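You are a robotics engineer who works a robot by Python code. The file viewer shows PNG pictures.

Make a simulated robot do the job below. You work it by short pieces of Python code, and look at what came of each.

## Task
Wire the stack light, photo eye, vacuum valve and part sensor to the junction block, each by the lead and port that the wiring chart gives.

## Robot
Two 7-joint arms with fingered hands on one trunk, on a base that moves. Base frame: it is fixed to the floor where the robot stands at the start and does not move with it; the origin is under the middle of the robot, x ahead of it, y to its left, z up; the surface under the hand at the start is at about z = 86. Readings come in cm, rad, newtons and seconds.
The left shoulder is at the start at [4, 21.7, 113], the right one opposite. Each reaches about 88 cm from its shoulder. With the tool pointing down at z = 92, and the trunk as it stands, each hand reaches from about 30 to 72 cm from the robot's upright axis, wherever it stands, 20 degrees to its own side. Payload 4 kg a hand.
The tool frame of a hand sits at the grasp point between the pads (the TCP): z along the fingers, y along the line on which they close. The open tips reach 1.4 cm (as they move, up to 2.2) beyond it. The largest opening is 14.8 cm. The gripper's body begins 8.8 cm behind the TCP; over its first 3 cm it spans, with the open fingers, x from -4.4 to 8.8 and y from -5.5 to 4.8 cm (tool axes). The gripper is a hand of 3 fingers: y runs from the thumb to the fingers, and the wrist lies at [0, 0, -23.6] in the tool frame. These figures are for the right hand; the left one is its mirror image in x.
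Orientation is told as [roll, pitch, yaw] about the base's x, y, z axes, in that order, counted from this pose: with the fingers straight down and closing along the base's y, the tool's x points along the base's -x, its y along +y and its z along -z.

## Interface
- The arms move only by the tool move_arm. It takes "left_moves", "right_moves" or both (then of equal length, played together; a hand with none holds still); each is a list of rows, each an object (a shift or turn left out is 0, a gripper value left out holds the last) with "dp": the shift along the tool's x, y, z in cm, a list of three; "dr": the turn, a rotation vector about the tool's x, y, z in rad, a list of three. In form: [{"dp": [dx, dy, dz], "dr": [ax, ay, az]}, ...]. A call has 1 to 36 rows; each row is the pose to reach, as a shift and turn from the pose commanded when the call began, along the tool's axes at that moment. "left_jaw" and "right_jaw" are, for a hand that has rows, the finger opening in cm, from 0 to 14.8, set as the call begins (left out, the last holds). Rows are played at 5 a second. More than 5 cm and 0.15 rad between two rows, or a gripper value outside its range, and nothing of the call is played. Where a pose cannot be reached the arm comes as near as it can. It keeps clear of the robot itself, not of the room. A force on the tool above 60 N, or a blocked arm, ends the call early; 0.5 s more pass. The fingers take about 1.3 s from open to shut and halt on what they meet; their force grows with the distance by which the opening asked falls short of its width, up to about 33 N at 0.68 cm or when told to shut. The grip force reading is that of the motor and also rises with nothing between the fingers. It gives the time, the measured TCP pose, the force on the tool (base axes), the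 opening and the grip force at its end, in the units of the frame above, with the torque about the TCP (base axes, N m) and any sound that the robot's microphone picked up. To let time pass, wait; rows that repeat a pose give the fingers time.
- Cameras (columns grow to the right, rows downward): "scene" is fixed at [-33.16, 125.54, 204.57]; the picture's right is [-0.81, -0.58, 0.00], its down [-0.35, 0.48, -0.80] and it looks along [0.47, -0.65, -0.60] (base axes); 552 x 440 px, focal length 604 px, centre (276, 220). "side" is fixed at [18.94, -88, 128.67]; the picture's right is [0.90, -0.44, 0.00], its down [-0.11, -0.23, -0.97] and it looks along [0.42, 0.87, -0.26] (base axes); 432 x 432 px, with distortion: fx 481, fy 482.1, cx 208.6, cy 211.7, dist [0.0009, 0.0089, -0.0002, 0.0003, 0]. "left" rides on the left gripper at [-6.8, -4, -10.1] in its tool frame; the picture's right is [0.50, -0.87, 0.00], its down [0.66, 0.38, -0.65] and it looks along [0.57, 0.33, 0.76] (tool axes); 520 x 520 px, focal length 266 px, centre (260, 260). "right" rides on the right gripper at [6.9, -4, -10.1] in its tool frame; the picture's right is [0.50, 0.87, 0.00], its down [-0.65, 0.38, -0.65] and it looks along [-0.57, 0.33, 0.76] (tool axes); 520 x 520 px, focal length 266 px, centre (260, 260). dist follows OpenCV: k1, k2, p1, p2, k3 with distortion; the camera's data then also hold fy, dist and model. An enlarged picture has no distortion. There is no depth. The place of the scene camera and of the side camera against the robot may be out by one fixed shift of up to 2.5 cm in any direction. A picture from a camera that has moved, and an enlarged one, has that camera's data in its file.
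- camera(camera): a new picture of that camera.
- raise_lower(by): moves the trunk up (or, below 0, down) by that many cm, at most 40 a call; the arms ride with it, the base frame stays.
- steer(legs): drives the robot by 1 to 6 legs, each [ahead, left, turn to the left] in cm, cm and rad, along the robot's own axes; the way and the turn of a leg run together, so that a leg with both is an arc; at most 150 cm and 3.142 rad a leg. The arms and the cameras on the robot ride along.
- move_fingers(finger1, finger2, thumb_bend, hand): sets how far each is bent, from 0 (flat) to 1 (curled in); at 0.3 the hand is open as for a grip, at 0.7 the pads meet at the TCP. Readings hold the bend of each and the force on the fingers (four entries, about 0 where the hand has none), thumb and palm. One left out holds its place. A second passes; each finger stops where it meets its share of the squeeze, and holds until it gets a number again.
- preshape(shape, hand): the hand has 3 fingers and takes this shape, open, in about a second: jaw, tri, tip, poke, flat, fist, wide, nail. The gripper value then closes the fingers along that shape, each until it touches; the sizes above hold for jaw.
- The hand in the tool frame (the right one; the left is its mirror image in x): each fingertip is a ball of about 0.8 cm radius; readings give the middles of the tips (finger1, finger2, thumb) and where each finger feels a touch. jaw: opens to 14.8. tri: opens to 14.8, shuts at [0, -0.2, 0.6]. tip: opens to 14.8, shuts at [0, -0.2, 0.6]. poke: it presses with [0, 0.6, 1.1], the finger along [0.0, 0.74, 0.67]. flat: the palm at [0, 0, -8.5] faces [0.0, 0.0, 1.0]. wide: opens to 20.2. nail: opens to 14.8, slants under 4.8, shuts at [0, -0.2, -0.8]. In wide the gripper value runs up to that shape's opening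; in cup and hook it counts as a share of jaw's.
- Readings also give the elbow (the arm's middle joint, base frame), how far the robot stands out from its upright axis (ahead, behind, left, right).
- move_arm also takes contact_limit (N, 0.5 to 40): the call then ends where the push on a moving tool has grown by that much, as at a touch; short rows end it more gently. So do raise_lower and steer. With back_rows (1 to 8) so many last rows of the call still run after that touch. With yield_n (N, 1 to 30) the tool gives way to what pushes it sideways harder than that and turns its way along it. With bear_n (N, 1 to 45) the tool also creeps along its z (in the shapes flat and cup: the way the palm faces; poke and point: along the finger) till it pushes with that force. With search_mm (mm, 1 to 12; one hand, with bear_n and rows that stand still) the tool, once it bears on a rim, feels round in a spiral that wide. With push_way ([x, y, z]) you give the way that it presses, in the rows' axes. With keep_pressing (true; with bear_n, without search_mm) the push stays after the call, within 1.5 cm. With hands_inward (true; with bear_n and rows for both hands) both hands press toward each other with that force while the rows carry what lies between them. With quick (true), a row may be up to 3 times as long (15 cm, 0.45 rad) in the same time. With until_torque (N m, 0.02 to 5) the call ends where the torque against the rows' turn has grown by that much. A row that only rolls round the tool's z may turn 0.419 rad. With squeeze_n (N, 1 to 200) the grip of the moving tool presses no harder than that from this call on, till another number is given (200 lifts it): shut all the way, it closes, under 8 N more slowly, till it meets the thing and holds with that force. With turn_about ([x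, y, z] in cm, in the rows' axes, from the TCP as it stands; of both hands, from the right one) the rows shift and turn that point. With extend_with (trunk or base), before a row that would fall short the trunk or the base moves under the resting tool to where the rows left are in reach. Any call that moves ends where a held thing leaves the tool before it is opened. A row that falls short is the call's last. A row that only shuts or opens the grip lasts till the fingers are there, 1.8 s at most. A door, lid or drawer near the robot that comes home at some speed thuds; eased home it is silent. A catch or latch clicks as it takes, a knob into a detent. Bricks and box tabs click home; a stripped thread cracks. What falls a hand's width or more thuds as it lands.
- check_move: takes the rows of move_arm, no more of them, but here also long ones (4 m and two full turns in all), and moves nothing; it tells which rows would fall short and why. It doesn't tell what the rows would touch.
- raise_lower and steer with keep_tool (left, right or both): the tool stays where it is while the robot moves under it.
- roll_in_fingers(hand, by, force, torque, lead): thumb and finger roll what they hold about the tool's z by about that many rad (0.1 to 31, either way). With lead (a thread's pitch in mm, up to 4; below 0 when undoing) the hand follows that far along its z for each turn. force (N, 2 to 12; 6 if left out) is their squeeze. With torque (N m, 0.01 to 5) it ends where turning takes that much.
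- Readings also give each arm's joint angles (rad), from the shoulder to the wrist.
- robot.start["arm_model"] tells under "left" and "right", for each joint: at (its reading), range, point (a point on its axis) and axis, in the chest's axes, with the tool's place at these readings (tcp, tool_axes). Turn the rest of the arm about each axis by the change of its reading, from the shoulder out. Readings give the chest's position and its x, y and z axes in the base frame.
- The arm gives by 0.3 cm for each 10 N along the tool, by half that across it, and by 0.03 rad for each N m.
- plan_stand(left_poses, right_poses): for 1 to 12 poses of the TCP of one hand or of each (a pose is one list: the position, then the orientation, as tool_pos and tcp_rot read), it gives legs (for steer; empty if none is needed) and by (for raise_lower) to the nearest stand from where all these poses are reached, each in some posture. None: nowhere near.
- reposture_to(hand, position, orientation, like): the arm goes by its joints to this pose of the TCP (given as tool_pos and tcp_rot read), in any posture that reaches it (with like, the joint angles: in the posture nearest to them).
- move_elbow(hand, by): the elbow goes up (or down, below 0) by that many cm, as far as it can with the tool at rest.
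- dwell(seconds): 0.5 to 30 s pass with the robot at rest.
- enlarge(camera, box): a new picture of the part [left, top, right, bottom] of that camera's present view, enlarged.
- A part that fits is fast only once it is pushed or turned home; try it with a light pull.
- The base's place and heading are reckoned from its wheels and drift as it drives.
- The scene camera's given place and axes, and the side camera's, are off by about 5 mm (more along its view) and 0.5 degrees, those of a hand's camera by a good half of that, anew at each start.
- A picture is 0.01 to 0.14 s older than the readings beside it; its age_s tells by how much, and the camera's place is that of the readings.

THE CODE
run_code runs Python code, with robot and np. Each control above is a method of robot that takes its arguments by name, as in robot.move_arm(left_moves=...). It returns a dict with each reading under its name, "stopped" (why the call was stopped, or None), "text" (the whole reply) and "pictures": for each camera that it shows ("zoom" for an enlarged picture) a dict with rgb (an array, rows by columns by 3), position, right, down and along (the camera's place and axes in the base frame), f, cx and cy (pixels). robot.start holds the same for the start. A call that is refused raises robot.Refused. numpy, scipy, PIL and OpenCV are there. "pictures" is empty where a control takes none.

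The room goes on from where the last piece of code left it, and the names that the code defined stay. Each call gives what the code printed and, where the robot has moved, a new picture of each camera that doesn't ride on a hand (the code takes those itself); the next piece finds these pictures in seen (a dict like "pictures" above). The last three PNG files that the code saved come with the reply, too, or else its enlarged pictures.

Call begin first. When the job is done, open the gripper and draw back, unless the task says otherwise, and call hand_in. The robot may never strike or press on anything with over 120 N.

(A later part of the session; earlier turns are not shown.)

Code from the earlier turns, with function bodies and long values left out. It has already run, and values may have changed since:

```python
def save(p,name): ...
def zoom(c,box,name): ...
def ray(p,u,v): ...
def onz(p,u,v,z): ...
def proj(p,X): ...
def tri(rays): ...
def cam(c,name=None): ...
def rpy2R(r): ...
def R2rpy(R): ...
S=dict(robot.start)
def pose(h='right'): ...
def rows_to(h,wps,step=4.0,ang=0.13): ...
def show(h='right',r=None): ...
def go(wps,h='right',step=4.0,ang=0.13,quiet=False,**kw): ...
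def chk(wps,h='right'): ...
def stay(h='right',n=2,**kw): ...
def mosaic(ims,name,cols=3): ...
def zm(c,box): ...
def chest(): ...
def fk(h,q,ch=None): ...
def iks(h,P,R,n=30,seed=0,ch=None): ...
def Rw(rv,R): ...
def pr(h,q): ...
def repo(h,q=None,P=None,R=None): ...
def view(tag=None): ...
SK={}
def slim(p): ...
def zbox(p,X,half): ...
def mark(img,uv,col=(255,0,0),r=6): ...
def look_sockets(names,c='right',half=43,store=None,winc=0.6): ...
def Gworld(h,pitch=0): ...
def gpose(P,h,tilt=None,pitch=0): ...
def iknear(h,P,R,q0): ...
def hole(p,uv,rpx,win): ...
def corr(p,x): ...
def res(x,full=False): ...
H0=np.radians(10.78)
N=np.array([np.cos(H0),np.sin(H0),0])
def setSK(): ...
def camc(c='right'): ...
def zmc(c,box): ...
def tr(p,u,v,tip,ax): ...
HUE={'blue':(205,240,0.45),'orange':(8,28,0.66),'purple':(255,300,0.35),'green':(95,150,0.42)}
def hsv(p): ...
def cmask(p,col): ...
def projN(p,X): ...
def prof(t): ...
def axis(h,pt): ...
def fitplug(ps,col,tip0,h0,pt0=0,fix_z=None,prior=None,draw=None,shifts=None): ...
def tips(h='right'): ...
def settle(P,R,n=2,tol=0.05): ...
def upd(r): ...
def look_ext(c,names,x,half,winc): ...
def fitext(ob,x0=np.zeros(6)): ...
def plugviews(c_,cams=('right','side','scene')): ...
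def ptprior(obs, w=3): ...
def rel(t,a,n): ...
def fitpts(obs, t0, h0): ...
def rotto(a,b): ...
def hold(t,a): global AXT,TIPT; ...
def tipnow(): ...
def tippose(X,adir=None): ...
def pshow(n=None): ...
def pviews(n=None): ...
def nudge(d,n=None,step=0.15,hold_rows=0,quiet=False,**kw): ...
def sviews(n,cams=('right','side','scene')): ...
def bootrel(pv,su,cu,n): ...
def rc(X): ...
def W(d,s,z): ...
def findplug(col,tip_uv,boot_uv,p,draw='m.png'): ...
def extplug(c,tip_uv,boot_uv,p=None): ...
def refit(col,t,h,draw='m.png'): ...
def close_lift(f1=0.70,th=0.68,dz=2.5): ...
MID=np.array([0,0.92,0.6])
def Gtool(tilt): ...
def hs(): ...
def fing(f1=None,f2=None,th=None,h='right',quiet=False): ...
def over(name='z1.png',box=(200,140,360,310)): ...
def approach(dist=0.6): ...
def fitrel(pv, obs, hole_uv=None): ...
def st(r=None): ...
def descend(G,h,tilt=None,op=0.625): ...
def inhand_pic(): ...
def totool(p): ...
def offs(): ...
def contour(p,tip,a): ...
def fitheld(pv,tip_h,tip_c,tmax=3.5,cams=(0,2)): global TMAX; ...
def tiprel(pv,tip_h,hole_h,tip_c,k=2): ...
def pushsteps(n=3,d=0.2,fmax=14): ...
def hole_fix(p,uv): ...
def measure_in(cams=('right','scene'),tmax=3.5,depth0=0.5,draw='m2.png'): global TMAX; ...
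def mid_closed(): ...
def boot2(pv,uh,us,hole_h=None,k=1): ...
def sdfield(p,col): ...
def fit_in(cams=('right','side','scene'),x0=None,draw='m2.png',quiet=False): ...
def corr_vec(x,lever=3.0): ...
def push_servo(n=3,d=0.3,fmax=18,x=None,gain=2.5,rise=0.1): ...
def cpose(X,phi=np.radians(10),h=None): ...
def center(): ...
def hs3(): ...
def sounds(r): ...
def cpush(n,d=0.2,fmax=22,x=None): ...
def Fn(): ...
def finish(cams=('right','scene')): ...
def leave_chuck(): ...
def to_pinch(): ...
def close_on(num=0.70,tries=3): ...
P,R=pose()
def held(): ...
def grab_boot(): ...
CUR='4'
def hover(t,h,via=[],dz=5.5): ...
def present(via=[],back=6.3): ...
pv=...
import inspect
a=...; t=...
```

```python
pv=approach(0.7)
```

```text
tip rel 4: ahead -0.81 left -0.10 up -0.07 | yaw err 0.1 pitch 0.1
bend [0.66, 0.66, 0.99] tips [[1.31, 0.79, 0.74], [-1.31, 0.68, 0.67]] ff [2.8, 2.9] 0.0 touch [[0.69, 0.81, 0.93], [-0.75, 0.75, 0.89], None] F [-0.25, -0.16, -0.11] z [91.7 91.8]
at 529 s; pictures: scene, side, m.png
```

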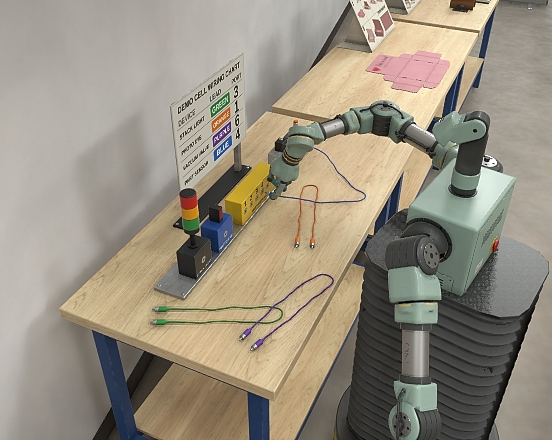

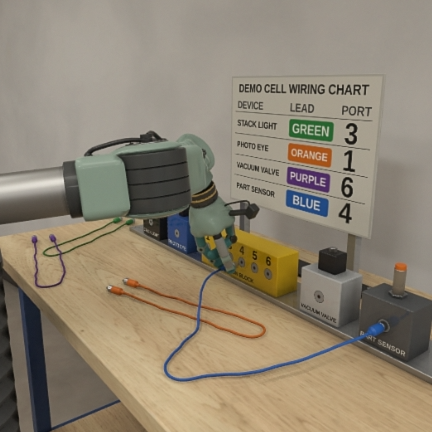

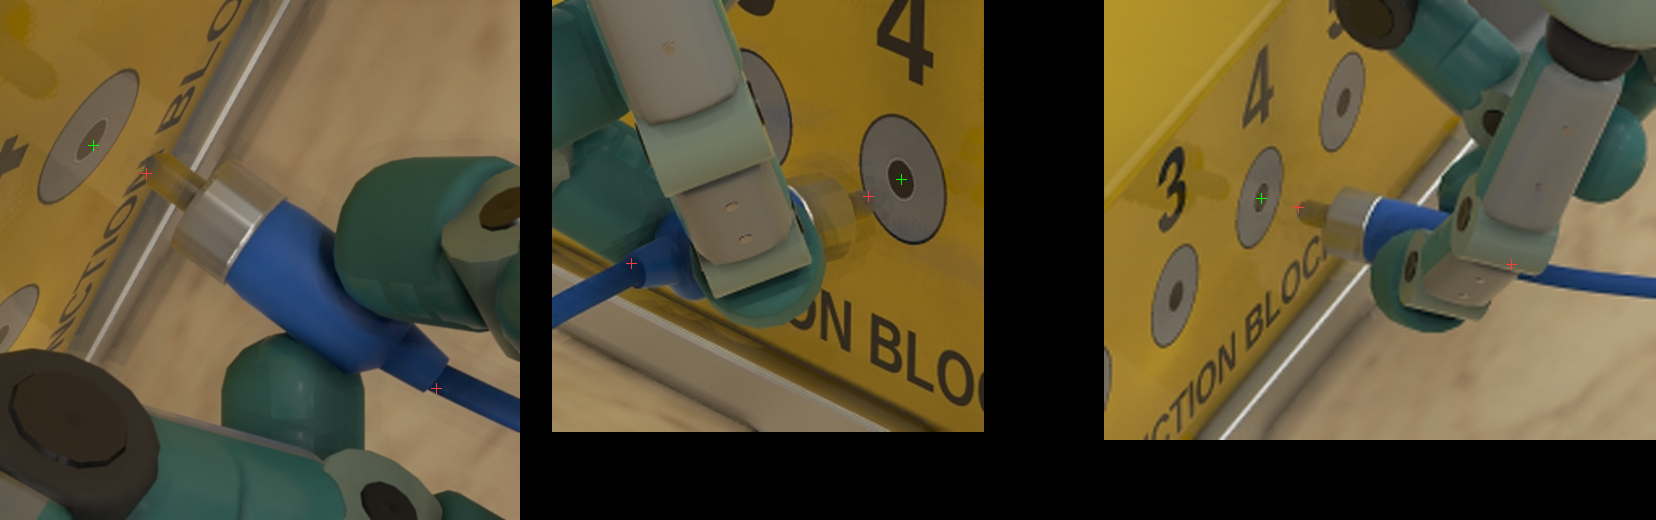

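```python
X=tiprel(pv,(149,162),(91,140),(195,208))
t,a=tipnow(); hold(X,a)
d=SK[CUR]-N*0.15-X; nudge(d,n=3,hold_rows=1)
t,a=tipnow(); rel(t,a,CUR)
pv,ims=pviews(CUR); mosaic(ims,'m.png',3)
```

```text
tip ahead -0.80 left -0.18 up -0.14 [0.01 0.01]
in hand [ 0.04 -2.27  2.47] [-0.01 -0.92  0.39]
tip -0.28 0.00 -0.05 | F n,u,z 0.4 -0.6 -0.3 | fing [2.8, 2.7] [[1.31, 0.79, 0.74], [-1.31, 0.68, 0.67]] |  []
tip rel 4: ahead -0.28 left 0.00 up -0.05 | yaw err 0.1 pitch 0.0
at 530 s; pictures: scene, side, m.png
```

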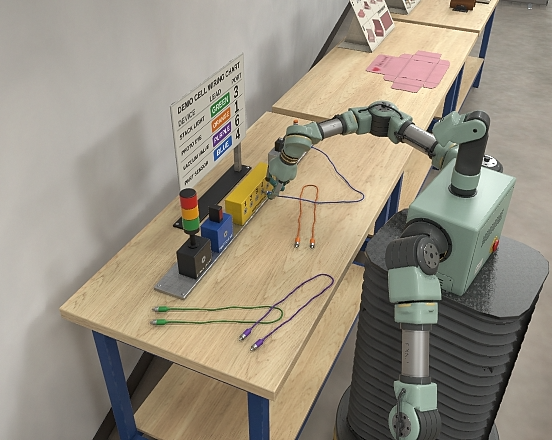

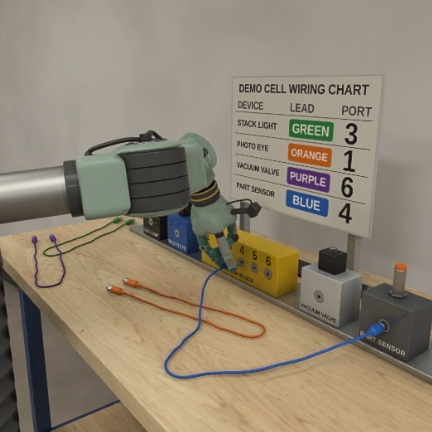

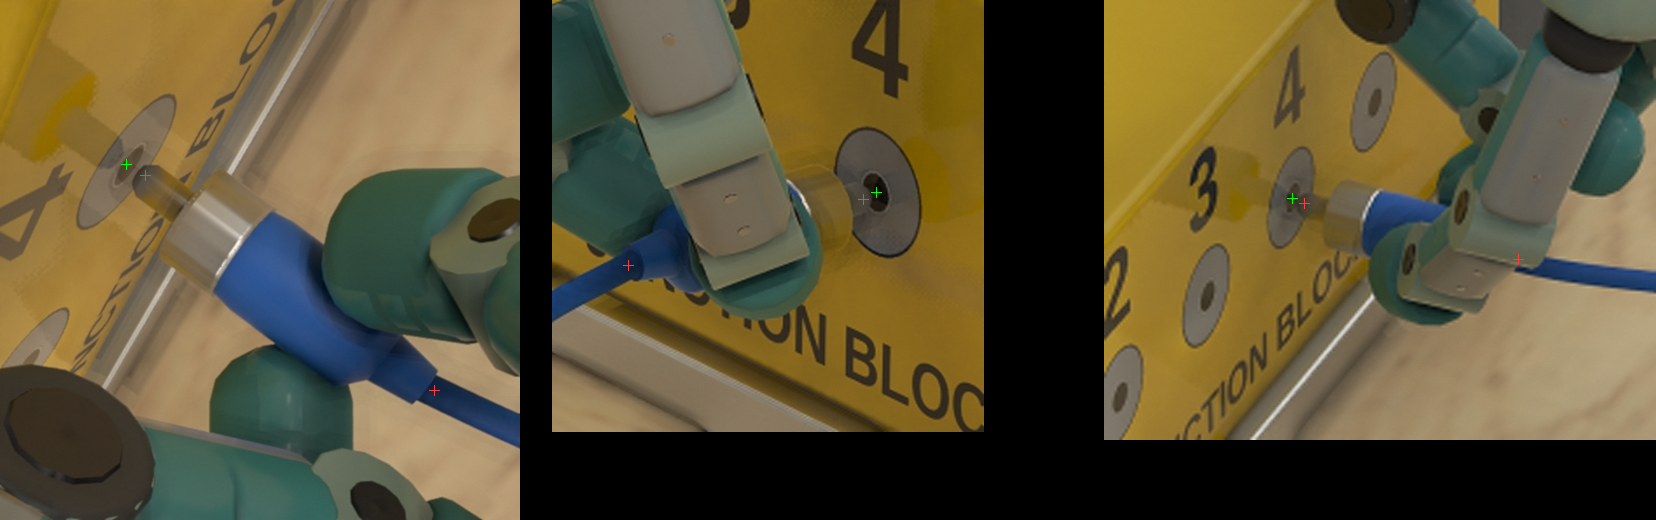

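```python
nudge(N*0.25+np.array([0,0,0.05]),n=2,hold_rows=1)
pushsteps(3,0.2,fmax=5)
```

```text
tip 0.07 0.03 0.06 | F n,u,z 0.1 -0.0 0.0 | fing [3.0, 2.8] [[1.31, 0.79, 0.74], [-1.3, 0.84, 0.72]] |  []
tip 0.23 0.05 0.04 | F n,u,z -1.7 -0.5 0.2 | fing [2.9, 2.8] [[1.27, 0.92, 0.69], [-1.3, 0.84, 0.72]] |  []
tip 0.35 0.00 0.05 | F n,u,z -2.8 -0.0 0.3 | fing [3.1, 3.0] [[1.27, 0.92, 0.69], [-1.29, 1.0, 0.75]] |  []
tip 0.60 0.05 -0.01 | F n,u,z -0.2 0.2 0.2 | fing [0.1, 0.0] [[0.92, 0.69, 0.51], [-0.84, 0.73, 0.48]] | stopped in row 4 (right hand): the held thing left the tool; []
at 536 s; pictures: scene, side, m.png
```

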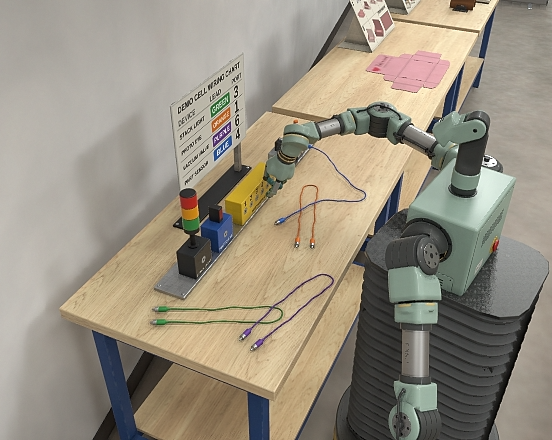

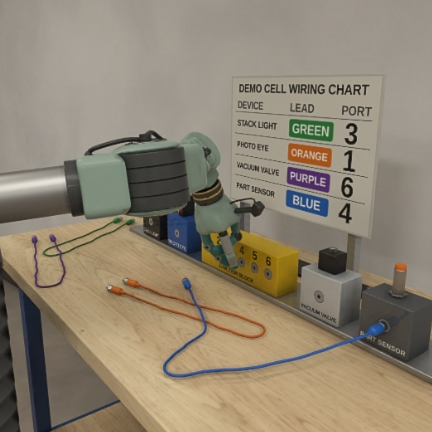

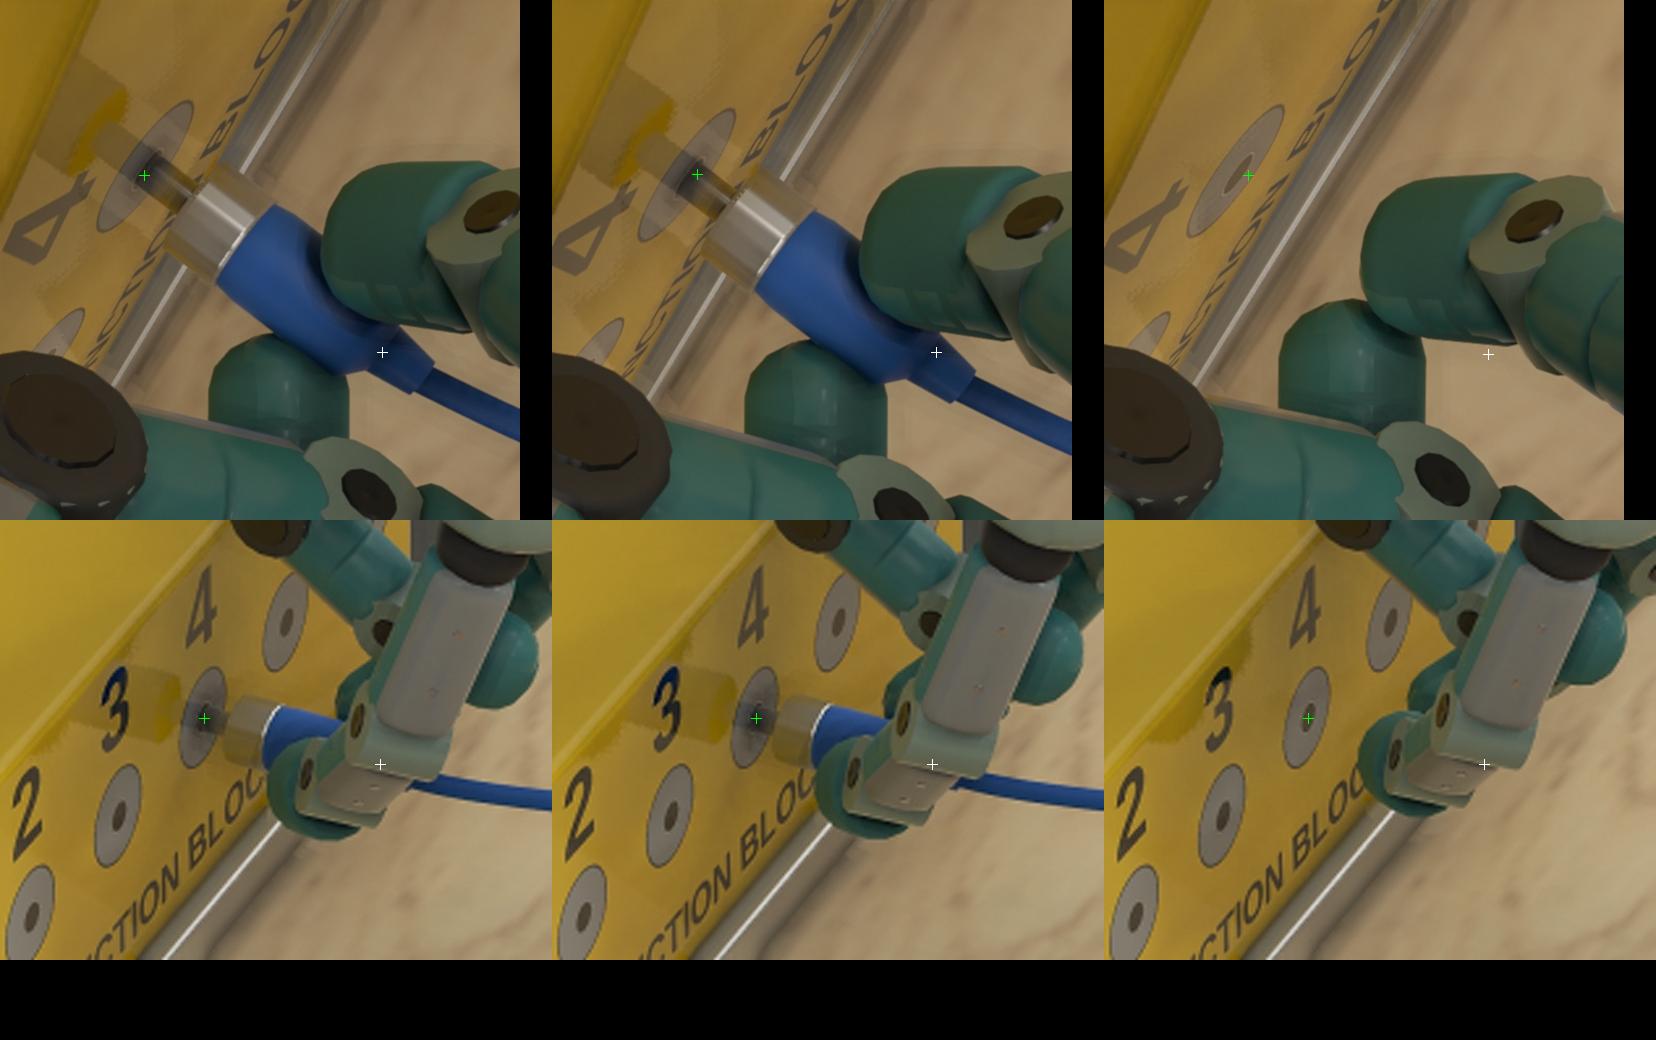

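```python
fing(0.55,0.55,quiet=True)
nudge(-N*6+np.array([0,0,8]),step=2,quiet=True); show()
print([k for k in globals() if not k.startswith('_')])
def tp(): print(S['right_bend'],S['right_fingertips'],S['right_grip_width'])
fing(0.5,0.5,quiet=True); fing(None,None,0.5,quiet=True); upd(robot.dwell(seconds=1)); tp()
upd(robot.preshape(shape='nail',hand='right')); tp()
for j in (4.5,3,2,1):
    stay(n=3,right_jaw=j); tp()
P,R=pose(); pvn=plugviews(P+R@np.array([0,0,-1.5]))
stay(n=3,right_jaw=2); tp()
fing(None,None,0.4,quiet=True); tp()
fing(0.66,0.66,quiet=True); tp()
pvn2=plugviews(P+R@np.array([0,0,-1.5]))
mosaic([v['rgb'] for v in pvn+pvn2],'m.png',3)
```

```text
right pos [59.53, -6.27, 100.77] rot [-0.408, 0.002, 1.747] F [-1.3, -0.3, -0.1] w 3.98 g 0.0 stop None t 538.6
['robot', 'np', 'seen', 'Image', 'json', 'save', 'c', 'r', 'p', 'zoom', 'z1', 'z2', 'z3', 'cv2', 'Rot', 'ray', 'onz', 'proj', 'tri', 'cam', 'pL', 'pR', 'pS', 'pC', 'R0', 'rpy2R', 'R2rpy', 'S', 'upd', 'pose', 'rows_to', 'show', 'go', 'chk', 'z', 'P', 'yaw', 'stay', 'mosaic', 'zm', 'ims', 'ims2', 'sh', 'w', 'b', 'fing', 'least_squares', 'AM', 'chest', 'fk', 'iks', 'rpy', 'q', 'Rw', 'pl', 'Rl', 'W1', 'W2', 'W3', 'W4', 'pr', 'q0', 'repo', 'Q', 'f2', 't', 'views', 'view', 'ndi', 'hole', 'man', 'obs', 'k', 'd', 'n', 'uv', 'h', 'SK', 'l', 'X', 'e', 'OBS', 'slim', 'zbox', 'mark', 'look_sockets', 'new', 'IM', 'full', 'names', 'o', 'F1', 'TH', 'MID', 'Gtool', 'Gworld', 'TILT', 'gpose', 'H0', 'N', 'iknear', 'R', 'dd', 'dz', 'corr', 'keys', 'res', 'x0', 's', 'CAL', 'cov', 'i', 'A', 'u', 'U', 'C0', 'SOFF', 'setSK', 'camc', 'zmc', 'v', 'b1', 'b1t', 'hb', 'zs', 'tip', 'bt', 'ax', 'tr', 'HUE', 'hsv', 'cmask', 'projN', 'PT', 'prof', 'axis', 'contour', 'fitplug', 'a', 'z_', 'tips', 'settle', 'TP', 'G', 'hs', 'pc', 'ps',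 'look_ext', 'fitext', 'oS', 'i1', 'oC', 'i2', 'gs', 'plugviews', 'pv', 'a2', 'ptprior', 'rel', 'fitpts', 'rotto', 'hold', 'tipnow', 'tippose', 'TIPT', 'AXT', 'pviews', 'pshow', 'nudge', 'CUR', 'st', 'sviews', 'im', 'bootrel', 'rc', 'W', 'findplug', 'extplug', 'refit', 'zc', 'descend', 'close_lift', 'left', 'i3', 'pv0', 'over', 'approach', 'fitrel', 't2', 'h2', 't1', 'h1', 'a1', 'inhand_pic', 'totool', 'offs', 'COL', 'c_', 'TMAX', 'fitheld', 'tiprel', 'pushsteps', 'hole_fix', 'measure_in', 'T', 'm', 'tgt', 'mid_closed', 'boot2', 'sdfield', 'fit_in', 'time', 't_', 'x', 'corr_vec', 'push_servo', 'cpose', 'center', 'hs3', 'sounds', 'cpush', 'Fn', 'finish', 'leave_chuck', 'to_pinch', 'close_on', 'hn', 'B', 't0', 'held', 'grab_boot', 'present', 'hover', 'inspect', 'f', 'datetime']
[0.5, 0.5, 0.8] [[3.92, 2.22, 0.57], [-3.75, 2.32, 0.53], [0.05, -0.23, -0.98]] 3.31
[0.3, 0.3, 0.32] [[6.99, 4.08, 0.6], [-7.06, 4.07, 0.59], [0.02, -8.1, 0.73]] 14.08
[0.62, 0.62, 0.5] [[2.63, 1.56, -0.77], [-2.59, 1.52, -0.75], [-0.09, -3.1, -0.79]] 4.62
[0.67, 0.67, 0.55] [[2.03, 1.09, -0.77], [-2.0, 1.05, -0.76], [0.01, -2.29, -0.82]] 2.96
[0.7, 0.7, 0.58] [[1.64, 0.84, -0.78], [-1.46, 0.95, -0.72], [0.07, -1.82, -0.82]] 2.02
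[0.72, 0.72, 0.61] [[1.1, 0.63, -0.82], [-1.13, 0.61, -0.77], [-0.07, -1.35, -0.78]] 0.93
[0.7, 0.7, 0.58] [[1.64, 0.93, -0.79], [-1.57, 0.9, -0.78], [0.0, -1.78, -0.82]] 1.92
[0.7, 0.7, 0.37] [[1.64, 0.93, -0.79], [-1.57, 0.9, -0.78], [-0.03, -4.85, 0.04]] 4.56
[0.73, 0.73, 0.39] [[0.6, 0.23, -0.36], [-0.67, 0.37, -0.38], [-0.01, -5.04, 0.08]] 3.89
at 555 s; pictures: scene, side, m.png
```

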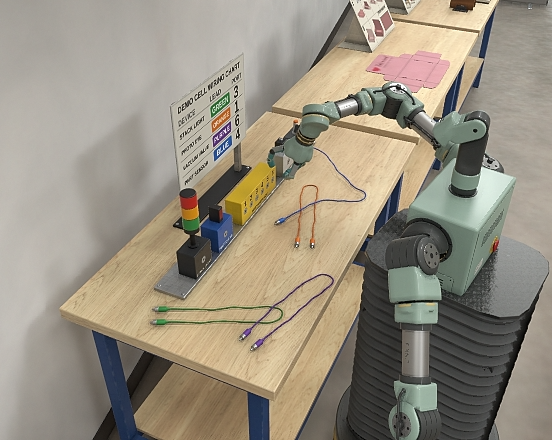

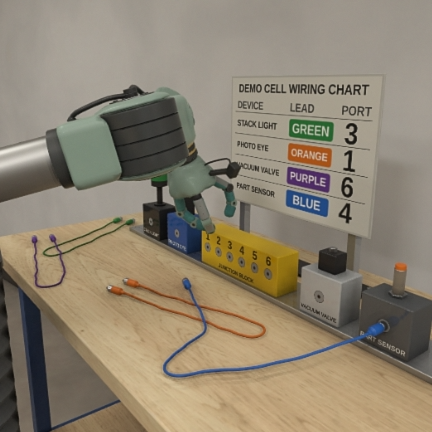

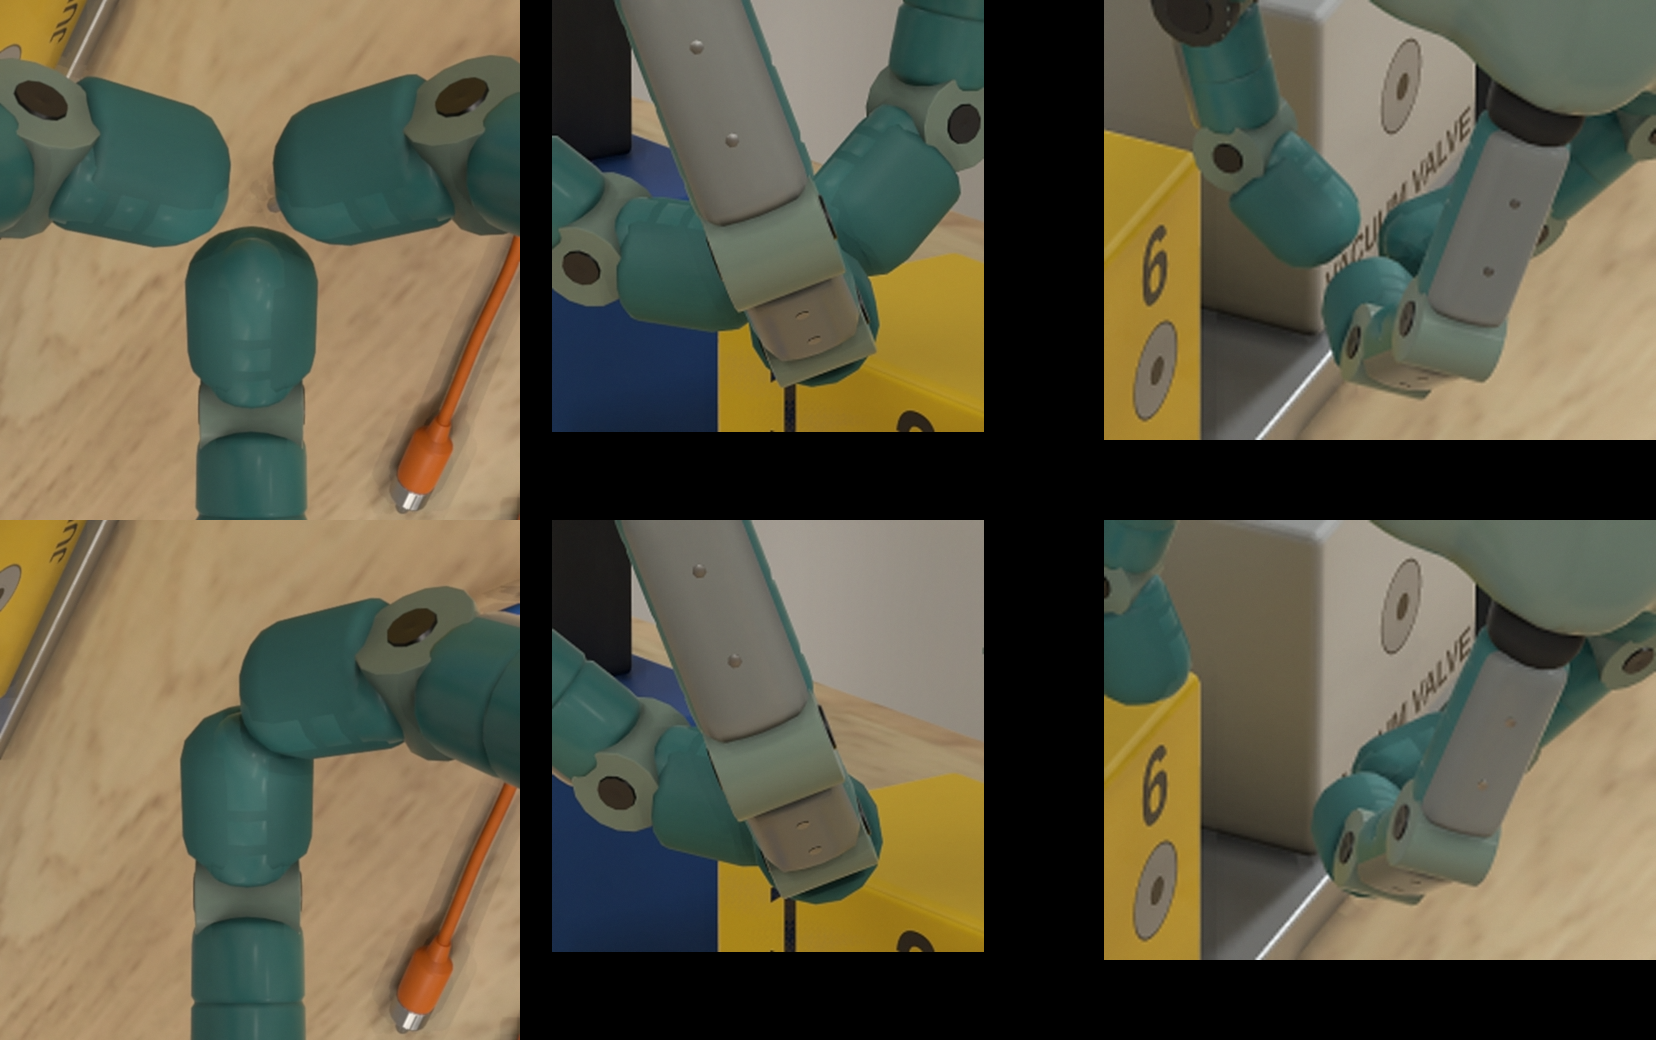

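```python
fing(0.45,0.45,quiet=True); tp(); fing(None,None,1.0,quiet=True); upd(robot.dwell(seconds=1)); tp()
for b_ in (0.5,0.55,0.58,0.6): fing(b_,b_,quiet=True); tp()
fing(0.45,0.45,quiet=True)
zc=zmc('scene',[255,190,315,250]); zs=zmc('side',[160,260,220,320]); mosaic([zc['rgb'],zs['rgb']],'m.png',2)
print(HUE)
```

```text
[0.56, 0.56, 0.43] [[2.96, 1.76, 0.73], [-2.9, 1.56, 0.72], [0.01, -5.99, 0.59]] 6.69
[0.45, 0.45, 0.78] [[4.64, 2.71, 0.63], [-4.66, 2.69, 0.6], [-0.03, 0.63, -1.22]] 3.92
[0.5, 0.5, 1.0] [[3.88, 2.38, 0.52], [-3.93, 2.27, 0.6], [-0.01, 2.69, -3.81]] 4.4
[0.55, 0.55, 1.0] [[3.16, 1.81, 0.66], [-3.12, 1.74, 0.58], [-0.04, 2.86, -3.88]] 4.03
[0.57, 0.57, 1.0] [[2.77, 1.65, 0.68], [-2.74, 1.6, 0.56], [-0.04, 2.86, -3.88]] 3.89
[0.6, 0.6, 1.0] [[2.32, 1.38, 0.61], [-2.31, 1.33, 0.56], [-0.04, 2.86, -3.88]] 3.76
{'blue': (205, 240, 0.45), 'orange': (8, 28, 0.66), 'purple': (255, 300, 0.35), 'green': (95, 150, 0.42)}
at 564 s; pictures: scene, side, m.png
```

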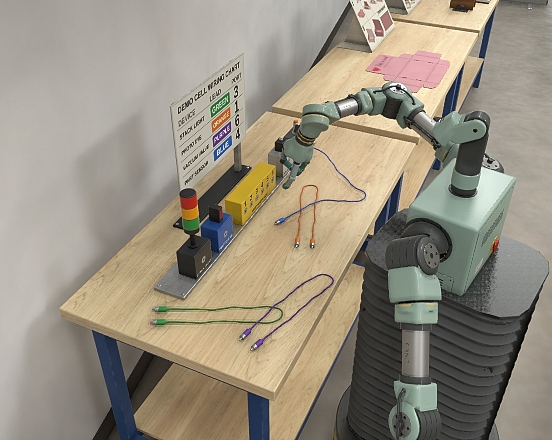

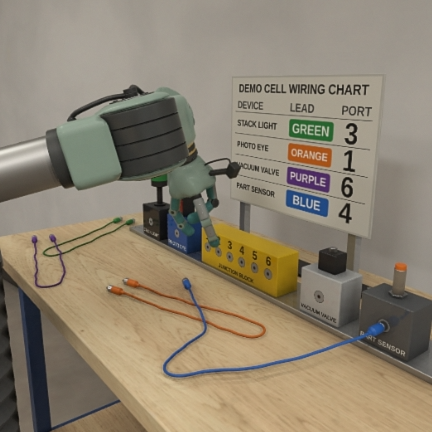

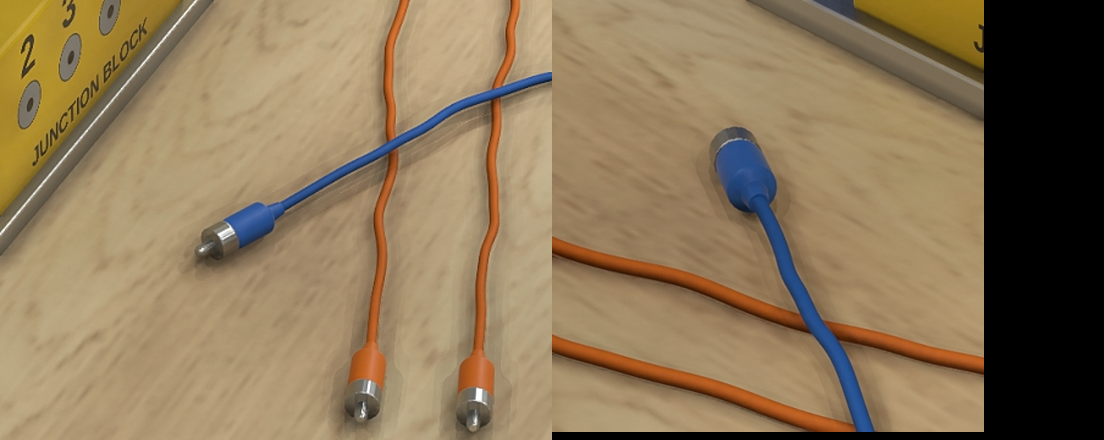

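```python
fing(0.5,0.5,quiet=True); fing(None,None,0.5,quiet=True); upd(robot.dwell(seconds=1))
upd(robot.preshape(shape='tip',hand='right')); to_pinch()
t,h=extplug('scene',(198,253),(283,208),zc); print(rc(t),np.degrees(h))
t,h=hover(t,h)
stay(n=1,squeeze_n=10)
G=t-axis(h,0)*3.2; descend(G,h,op=0.628)
print('tips',tips()[:2], (tips()[:2]-t)@axis(h,0), (tips()[:2]-t)@axis(h+np.pi/2,0))
```

```text
bend [0.47, 0.47, 0.85] tips [[4.39, 2.54, 0.66], [-4.39, 2.56, 0.56]] ff [0.0, 0.0] 0.0 touch None F [-0.02, 0.3, -0.13] z [99.18 99.24]
[ 8.55  6.92 86.7 ] 77.03779315784959
[1.641, 0.4, -1.616, 1.48, -1.78, 1.365, -0.679] [ 33.93 -24.5  114.93] None
fit tip [57.69  2.47 86.7 ] head 78.5 pitch 0.0 med res 0.019 n [49]
[ 8.63  7.04 86.7 ] 78.46199925015088
right pos [57.35, -0.25, 87.92] rot [-0.413, 0.002, 2.941] F [0.8, -0.9, 0.4] w 3.69 g 1.3 stop stopped in row 11 (right hand): the force on the tool changed by as much as was asked; the commanded pose now lies on the row's line, as far along as the tool got t 582.5
bend [0.62, 0.62, 1.0] tips [[1.89, 1.08, 0.62], [-1.9, 1.26, 0.68]] ff [1.1, 0.5] 0.0 touch [[1.55, 1.44, 1.49], [-1.62, 1.56, 1.6], None] F None z [86.92 86.79]
tips [[59.06 -1.35 86.92]
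 [55.31 -0.74 86.79]] [-3.47 -3.62] [-2.1   1.69]
at 582 s; pictures: scene, side, m2.png, m.png
```

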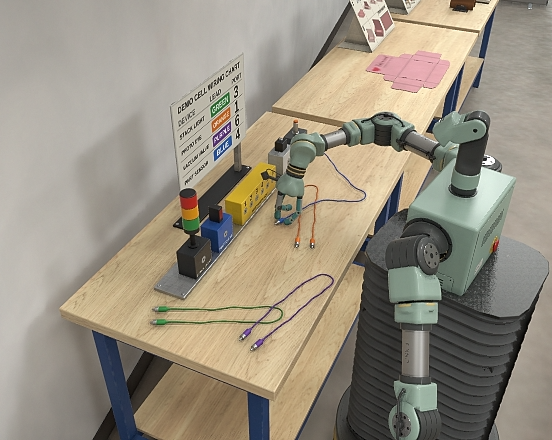

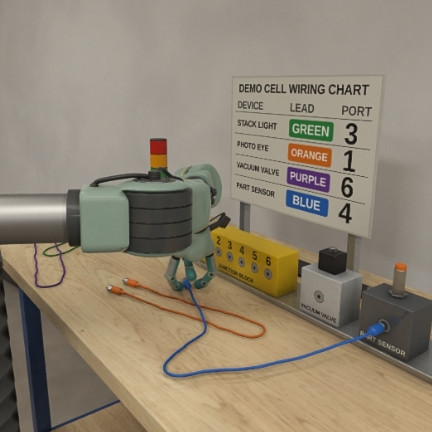

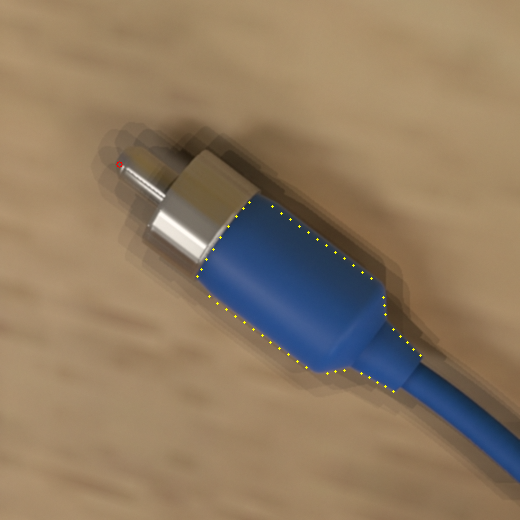

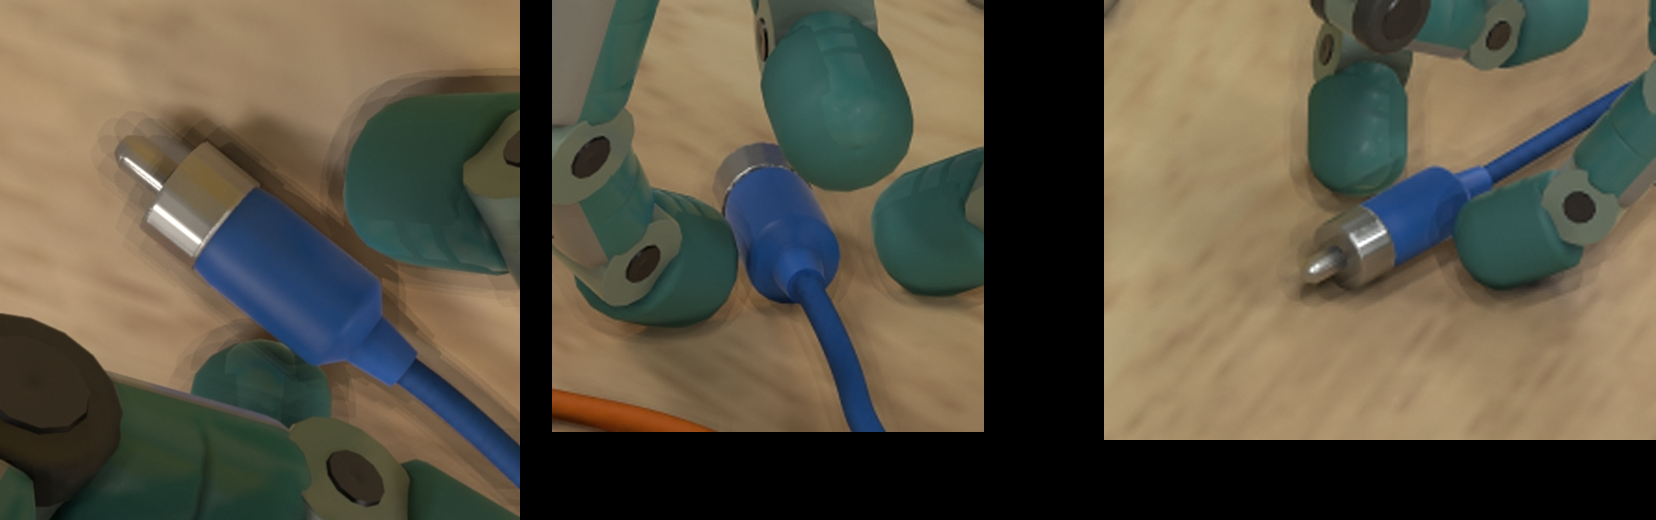

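```python
def tw():
    P,R=pose(); T=S.get('right_touch')
    if T: print('touch world z',[None if x is None else round(float((P+R@np.array(x))[2]),2) for x in T[:2]],'tip z',tips()[:2,2],'ff',S['right_finger forces'][:2],'x',[None if x is None else x[0] for x in T[:2]],[x[0] for x in S['right_fingertips'][:2]],S['right_bend'])
    else: print('no touch',S['right_finger forces'][:2])
nudge(np.array([0,0,.07])+axis(h+np.pi/2,0)*0.15+axis(h,0)*0.1,n=1,hold_rows=1,quiet=True)
close_on(0.70); upd(robot.dwell(seconds=0.5)); tw()
nudge([0,0,-1.2],step=0.1,contact_limit=11,quiet=True); hs(); tw()
pv1=plugviews(G+axis(h,0)*0.8)
nudge([0,0,1.2],step=0.3,hold_rows=2,quiet=True); hs(); tw()
pv2=plugviews(G+axis(h,0)*0.8+[0,0,0.5]); mosaic([v['rgb'] for v in pv1+pv2],'m.png',3)
```

```text
bend [0.65, 0.65, 1.0] tips [[1.24, 0.64, 0.77], [-1.27, 0.64, 0.81]] ff [2.7, 2.3] 0.0 touch [[0.71, 0.86, 1.01], [-0.68, 0.84, 1.01], None] F [-0.12, -0.32, 0.51] z [87.18 87.14]
touch world z [87.0, 86.91] tip z [87.08 87.05] ff [3.8, 3.8] x [0.73, -0.7] [1.24, -1.33] [0.65, 0.65, 1.0]
bend [0.66, 0.65, 1.0] tips [[1.17, 0.56, 0.89], [-1.39, 0.67, 0.91]] ff [2.7, 3.2] 0.1 touch [[0.64, 0.75, 0.96], [-0.79, 0.7, 1.0], None] F None z [86.98 86.92]
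touch world z [86.84, 86.82] tip z [86.98 86.92] ff [2.7, 3.2] x [0.64, -0.79] [1.17, -1.39] [0.66, 0.65, 1.0]
bend [0.65, 0.64, 1.0] tips [[1.27, 0.89, 1.02], [-1.46, 0.78, 1.03]] ff [2.0, 1.9] 0.0 touch [[0.57, 0.92, 1.07], [-0.82, 0.9, 1.1], None] F [0.2, -0.06, -0.48] z [87.87 87.9 ]
touch world z [87.81, 87.79] tip z [87.87 87.9 ] ff [2.0, 1.9] x [0.57, -0.82] [1.27, -1.46] [0.65, 0.64, 1.0]
at 589 s; pictures: scene, side, m.png
```

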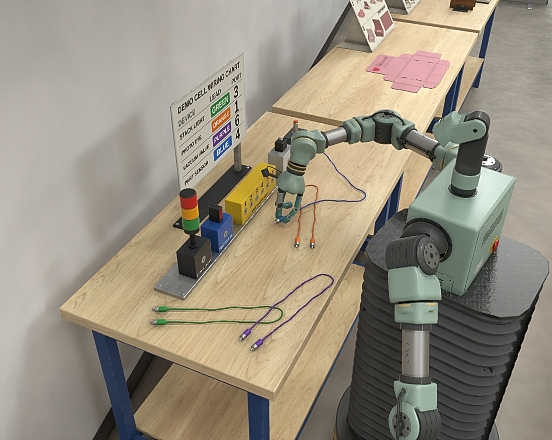

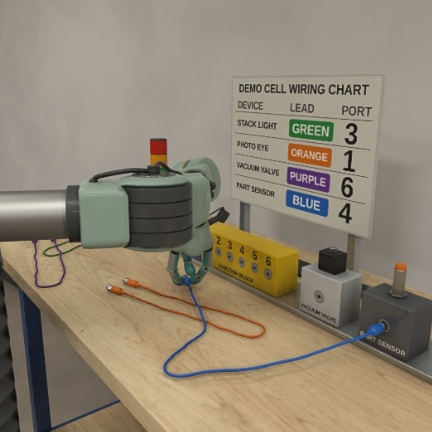

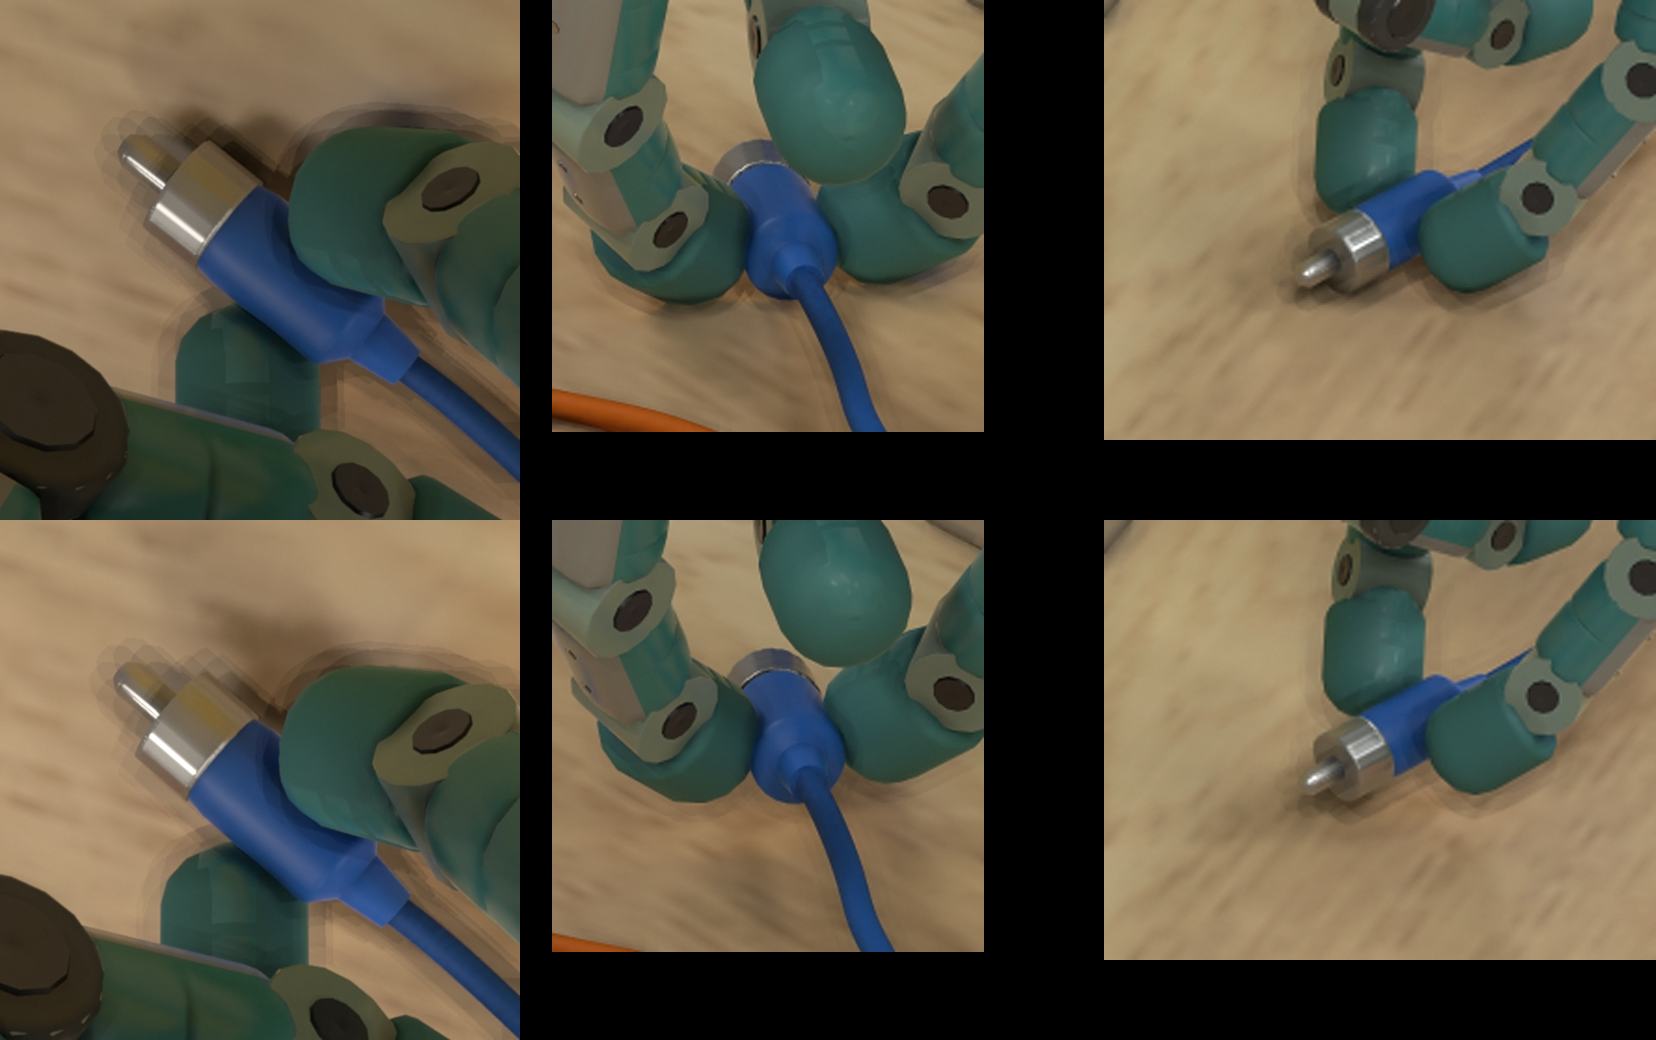

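```python
for i in range(2): upd(robot.dwell(seconds=1.5)); tw()
fing(0.70,0.70,quiet=True); tw()
for i in range(3): upd(robot.dwell(seconds=1.5)); tw()
print(S['right_fingertips'],S['right_touch'])
pv2=plugviews(G+axis(h,0)*0.8+[0,0,0.5]); mosaic([v['rgb'] for v in pv2],'m.png',3)
```

```text
touch world z [87.82, 87.78] tip z [87.85 87.88] ff [2.0, 2.0] x [0.57, -0.83] [1.27, -1.46] [0.65, 0.64, 1.0]
touch world z [87.72, 87.83] tip z [87.85 87.88] ff [1.9, 2.1] x [0.56, -0.77] [1.27, -1.46] [0.65, 0.64, 1.0]
touch world z [87.95, 87.91] tip z [88.1  88.06] ff [2.9, 2.9] x [0.64, -0.83] [1.18, -1.4] [0.66, 0.65, 1.0]
touch world z [87.98, 87.86] tip z [88.1  88.06] ff [3.0, 3.0] x [0.6, -0.79] [1.18, -1.4] [0.66, 0.65, 1.0]
touch world z [87.93, 87.86] tip z [88.1  88.06] ff [2.9, 3.0] x [0.64, -0.79] [1.18, -1.4] [0.66, 0.65, 1.0]
touch world z [87.97, 87.81] tip z [88.1  88.06] ff [2.9, 3.1] x [0.61, -0.82] [1.18, -1.4] [0.66, 0.65, 1.0]
[[1.18, 0.57, 0.89], [-1.4, 0.6, 0.91], [0.02, 2.92, -3.85]] [[0.61, 0.67, 0.99], [-0.82, 0.7, 1.14], None]
at 598 s; pictures: scene, side, m.png
```

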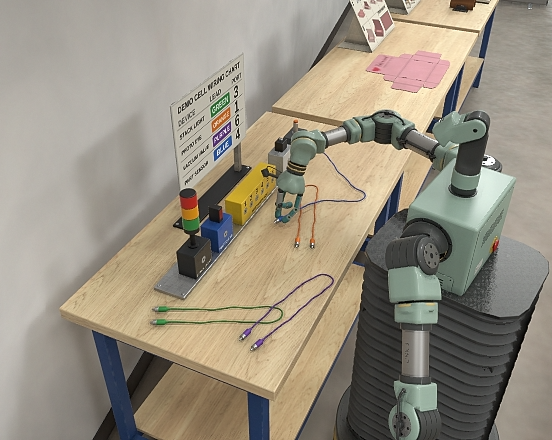

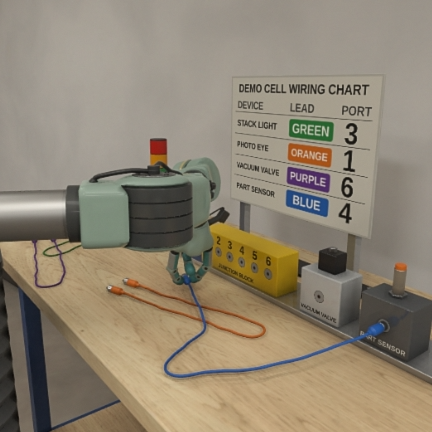

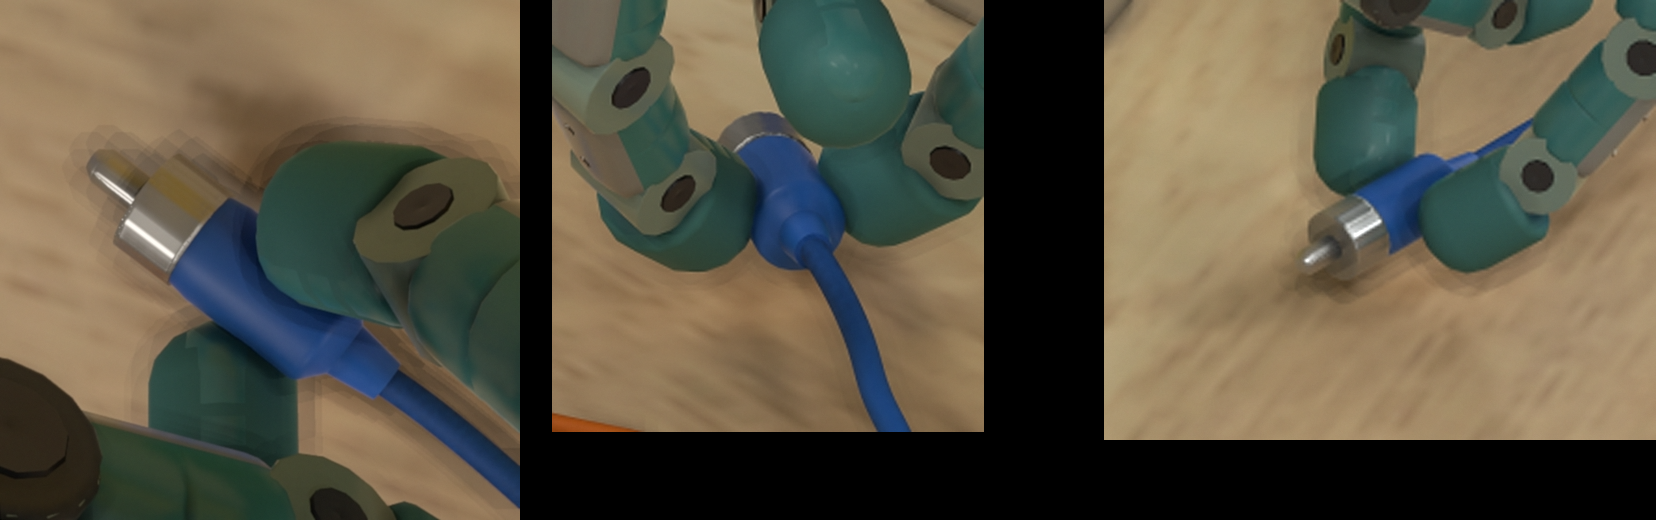

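```python
stay(n=1,squeeze_n=17); tw()
fing(0.70,0.70,quiet=True); tw()
for i in range(3): upd(robot.dwell(seconds=1.5)); tw()
print(S['right_fingertips'],S.get('right_touch'))
pv3=plugviews(G+axis(h,0)*0.8+[0,0,0.5]); mosaic([v['rgb'] for v in pv2+pv3],'m.png',3)
```

```text
touch world z [88.0, 87.85] tip z [88.1  88.06] ff [3.0, 3.0] x [0.5, -0.73] [1.18, -1.4] [0.66, 0.65, 1.0]
touch world z [88.08, 87.88] tip z [88.15 88.08] ff [4.0, 4.1] x [0.73, -0.71] [1.23, -1.33] [0.66, 0.66, 1.0]
touch world z [88.09, 87.96] tip z [88.15 88.08] ff [4.0, 4.1] x [0.66, -0.68] [1.23, -1.33] [0.66, 0.66, 1.0]
touch world z [88.11, 87.93] tip z [88.15 88.08] ff [4.1, 4.1] x [0.64, -0.73] [1.23, -1.33] [0.66, 0.66, 1.0]
touch world z [88.14, 88.07] tip z [88.15 88.08] ff [3.9, 4.1] x [0.72, -0.69] [1.23, -1.33] [0.66, 0.66, 1.0]
[[1.23, 0.5, 0.86], [-1.33, 0.6, 0.89], [0.03, 2.92, -3.92]] [[0.72, 0.58, 0.84], [-0.69, 0.55, 0.93], None]
at 604 s; pictures: scene, side, m.png
```

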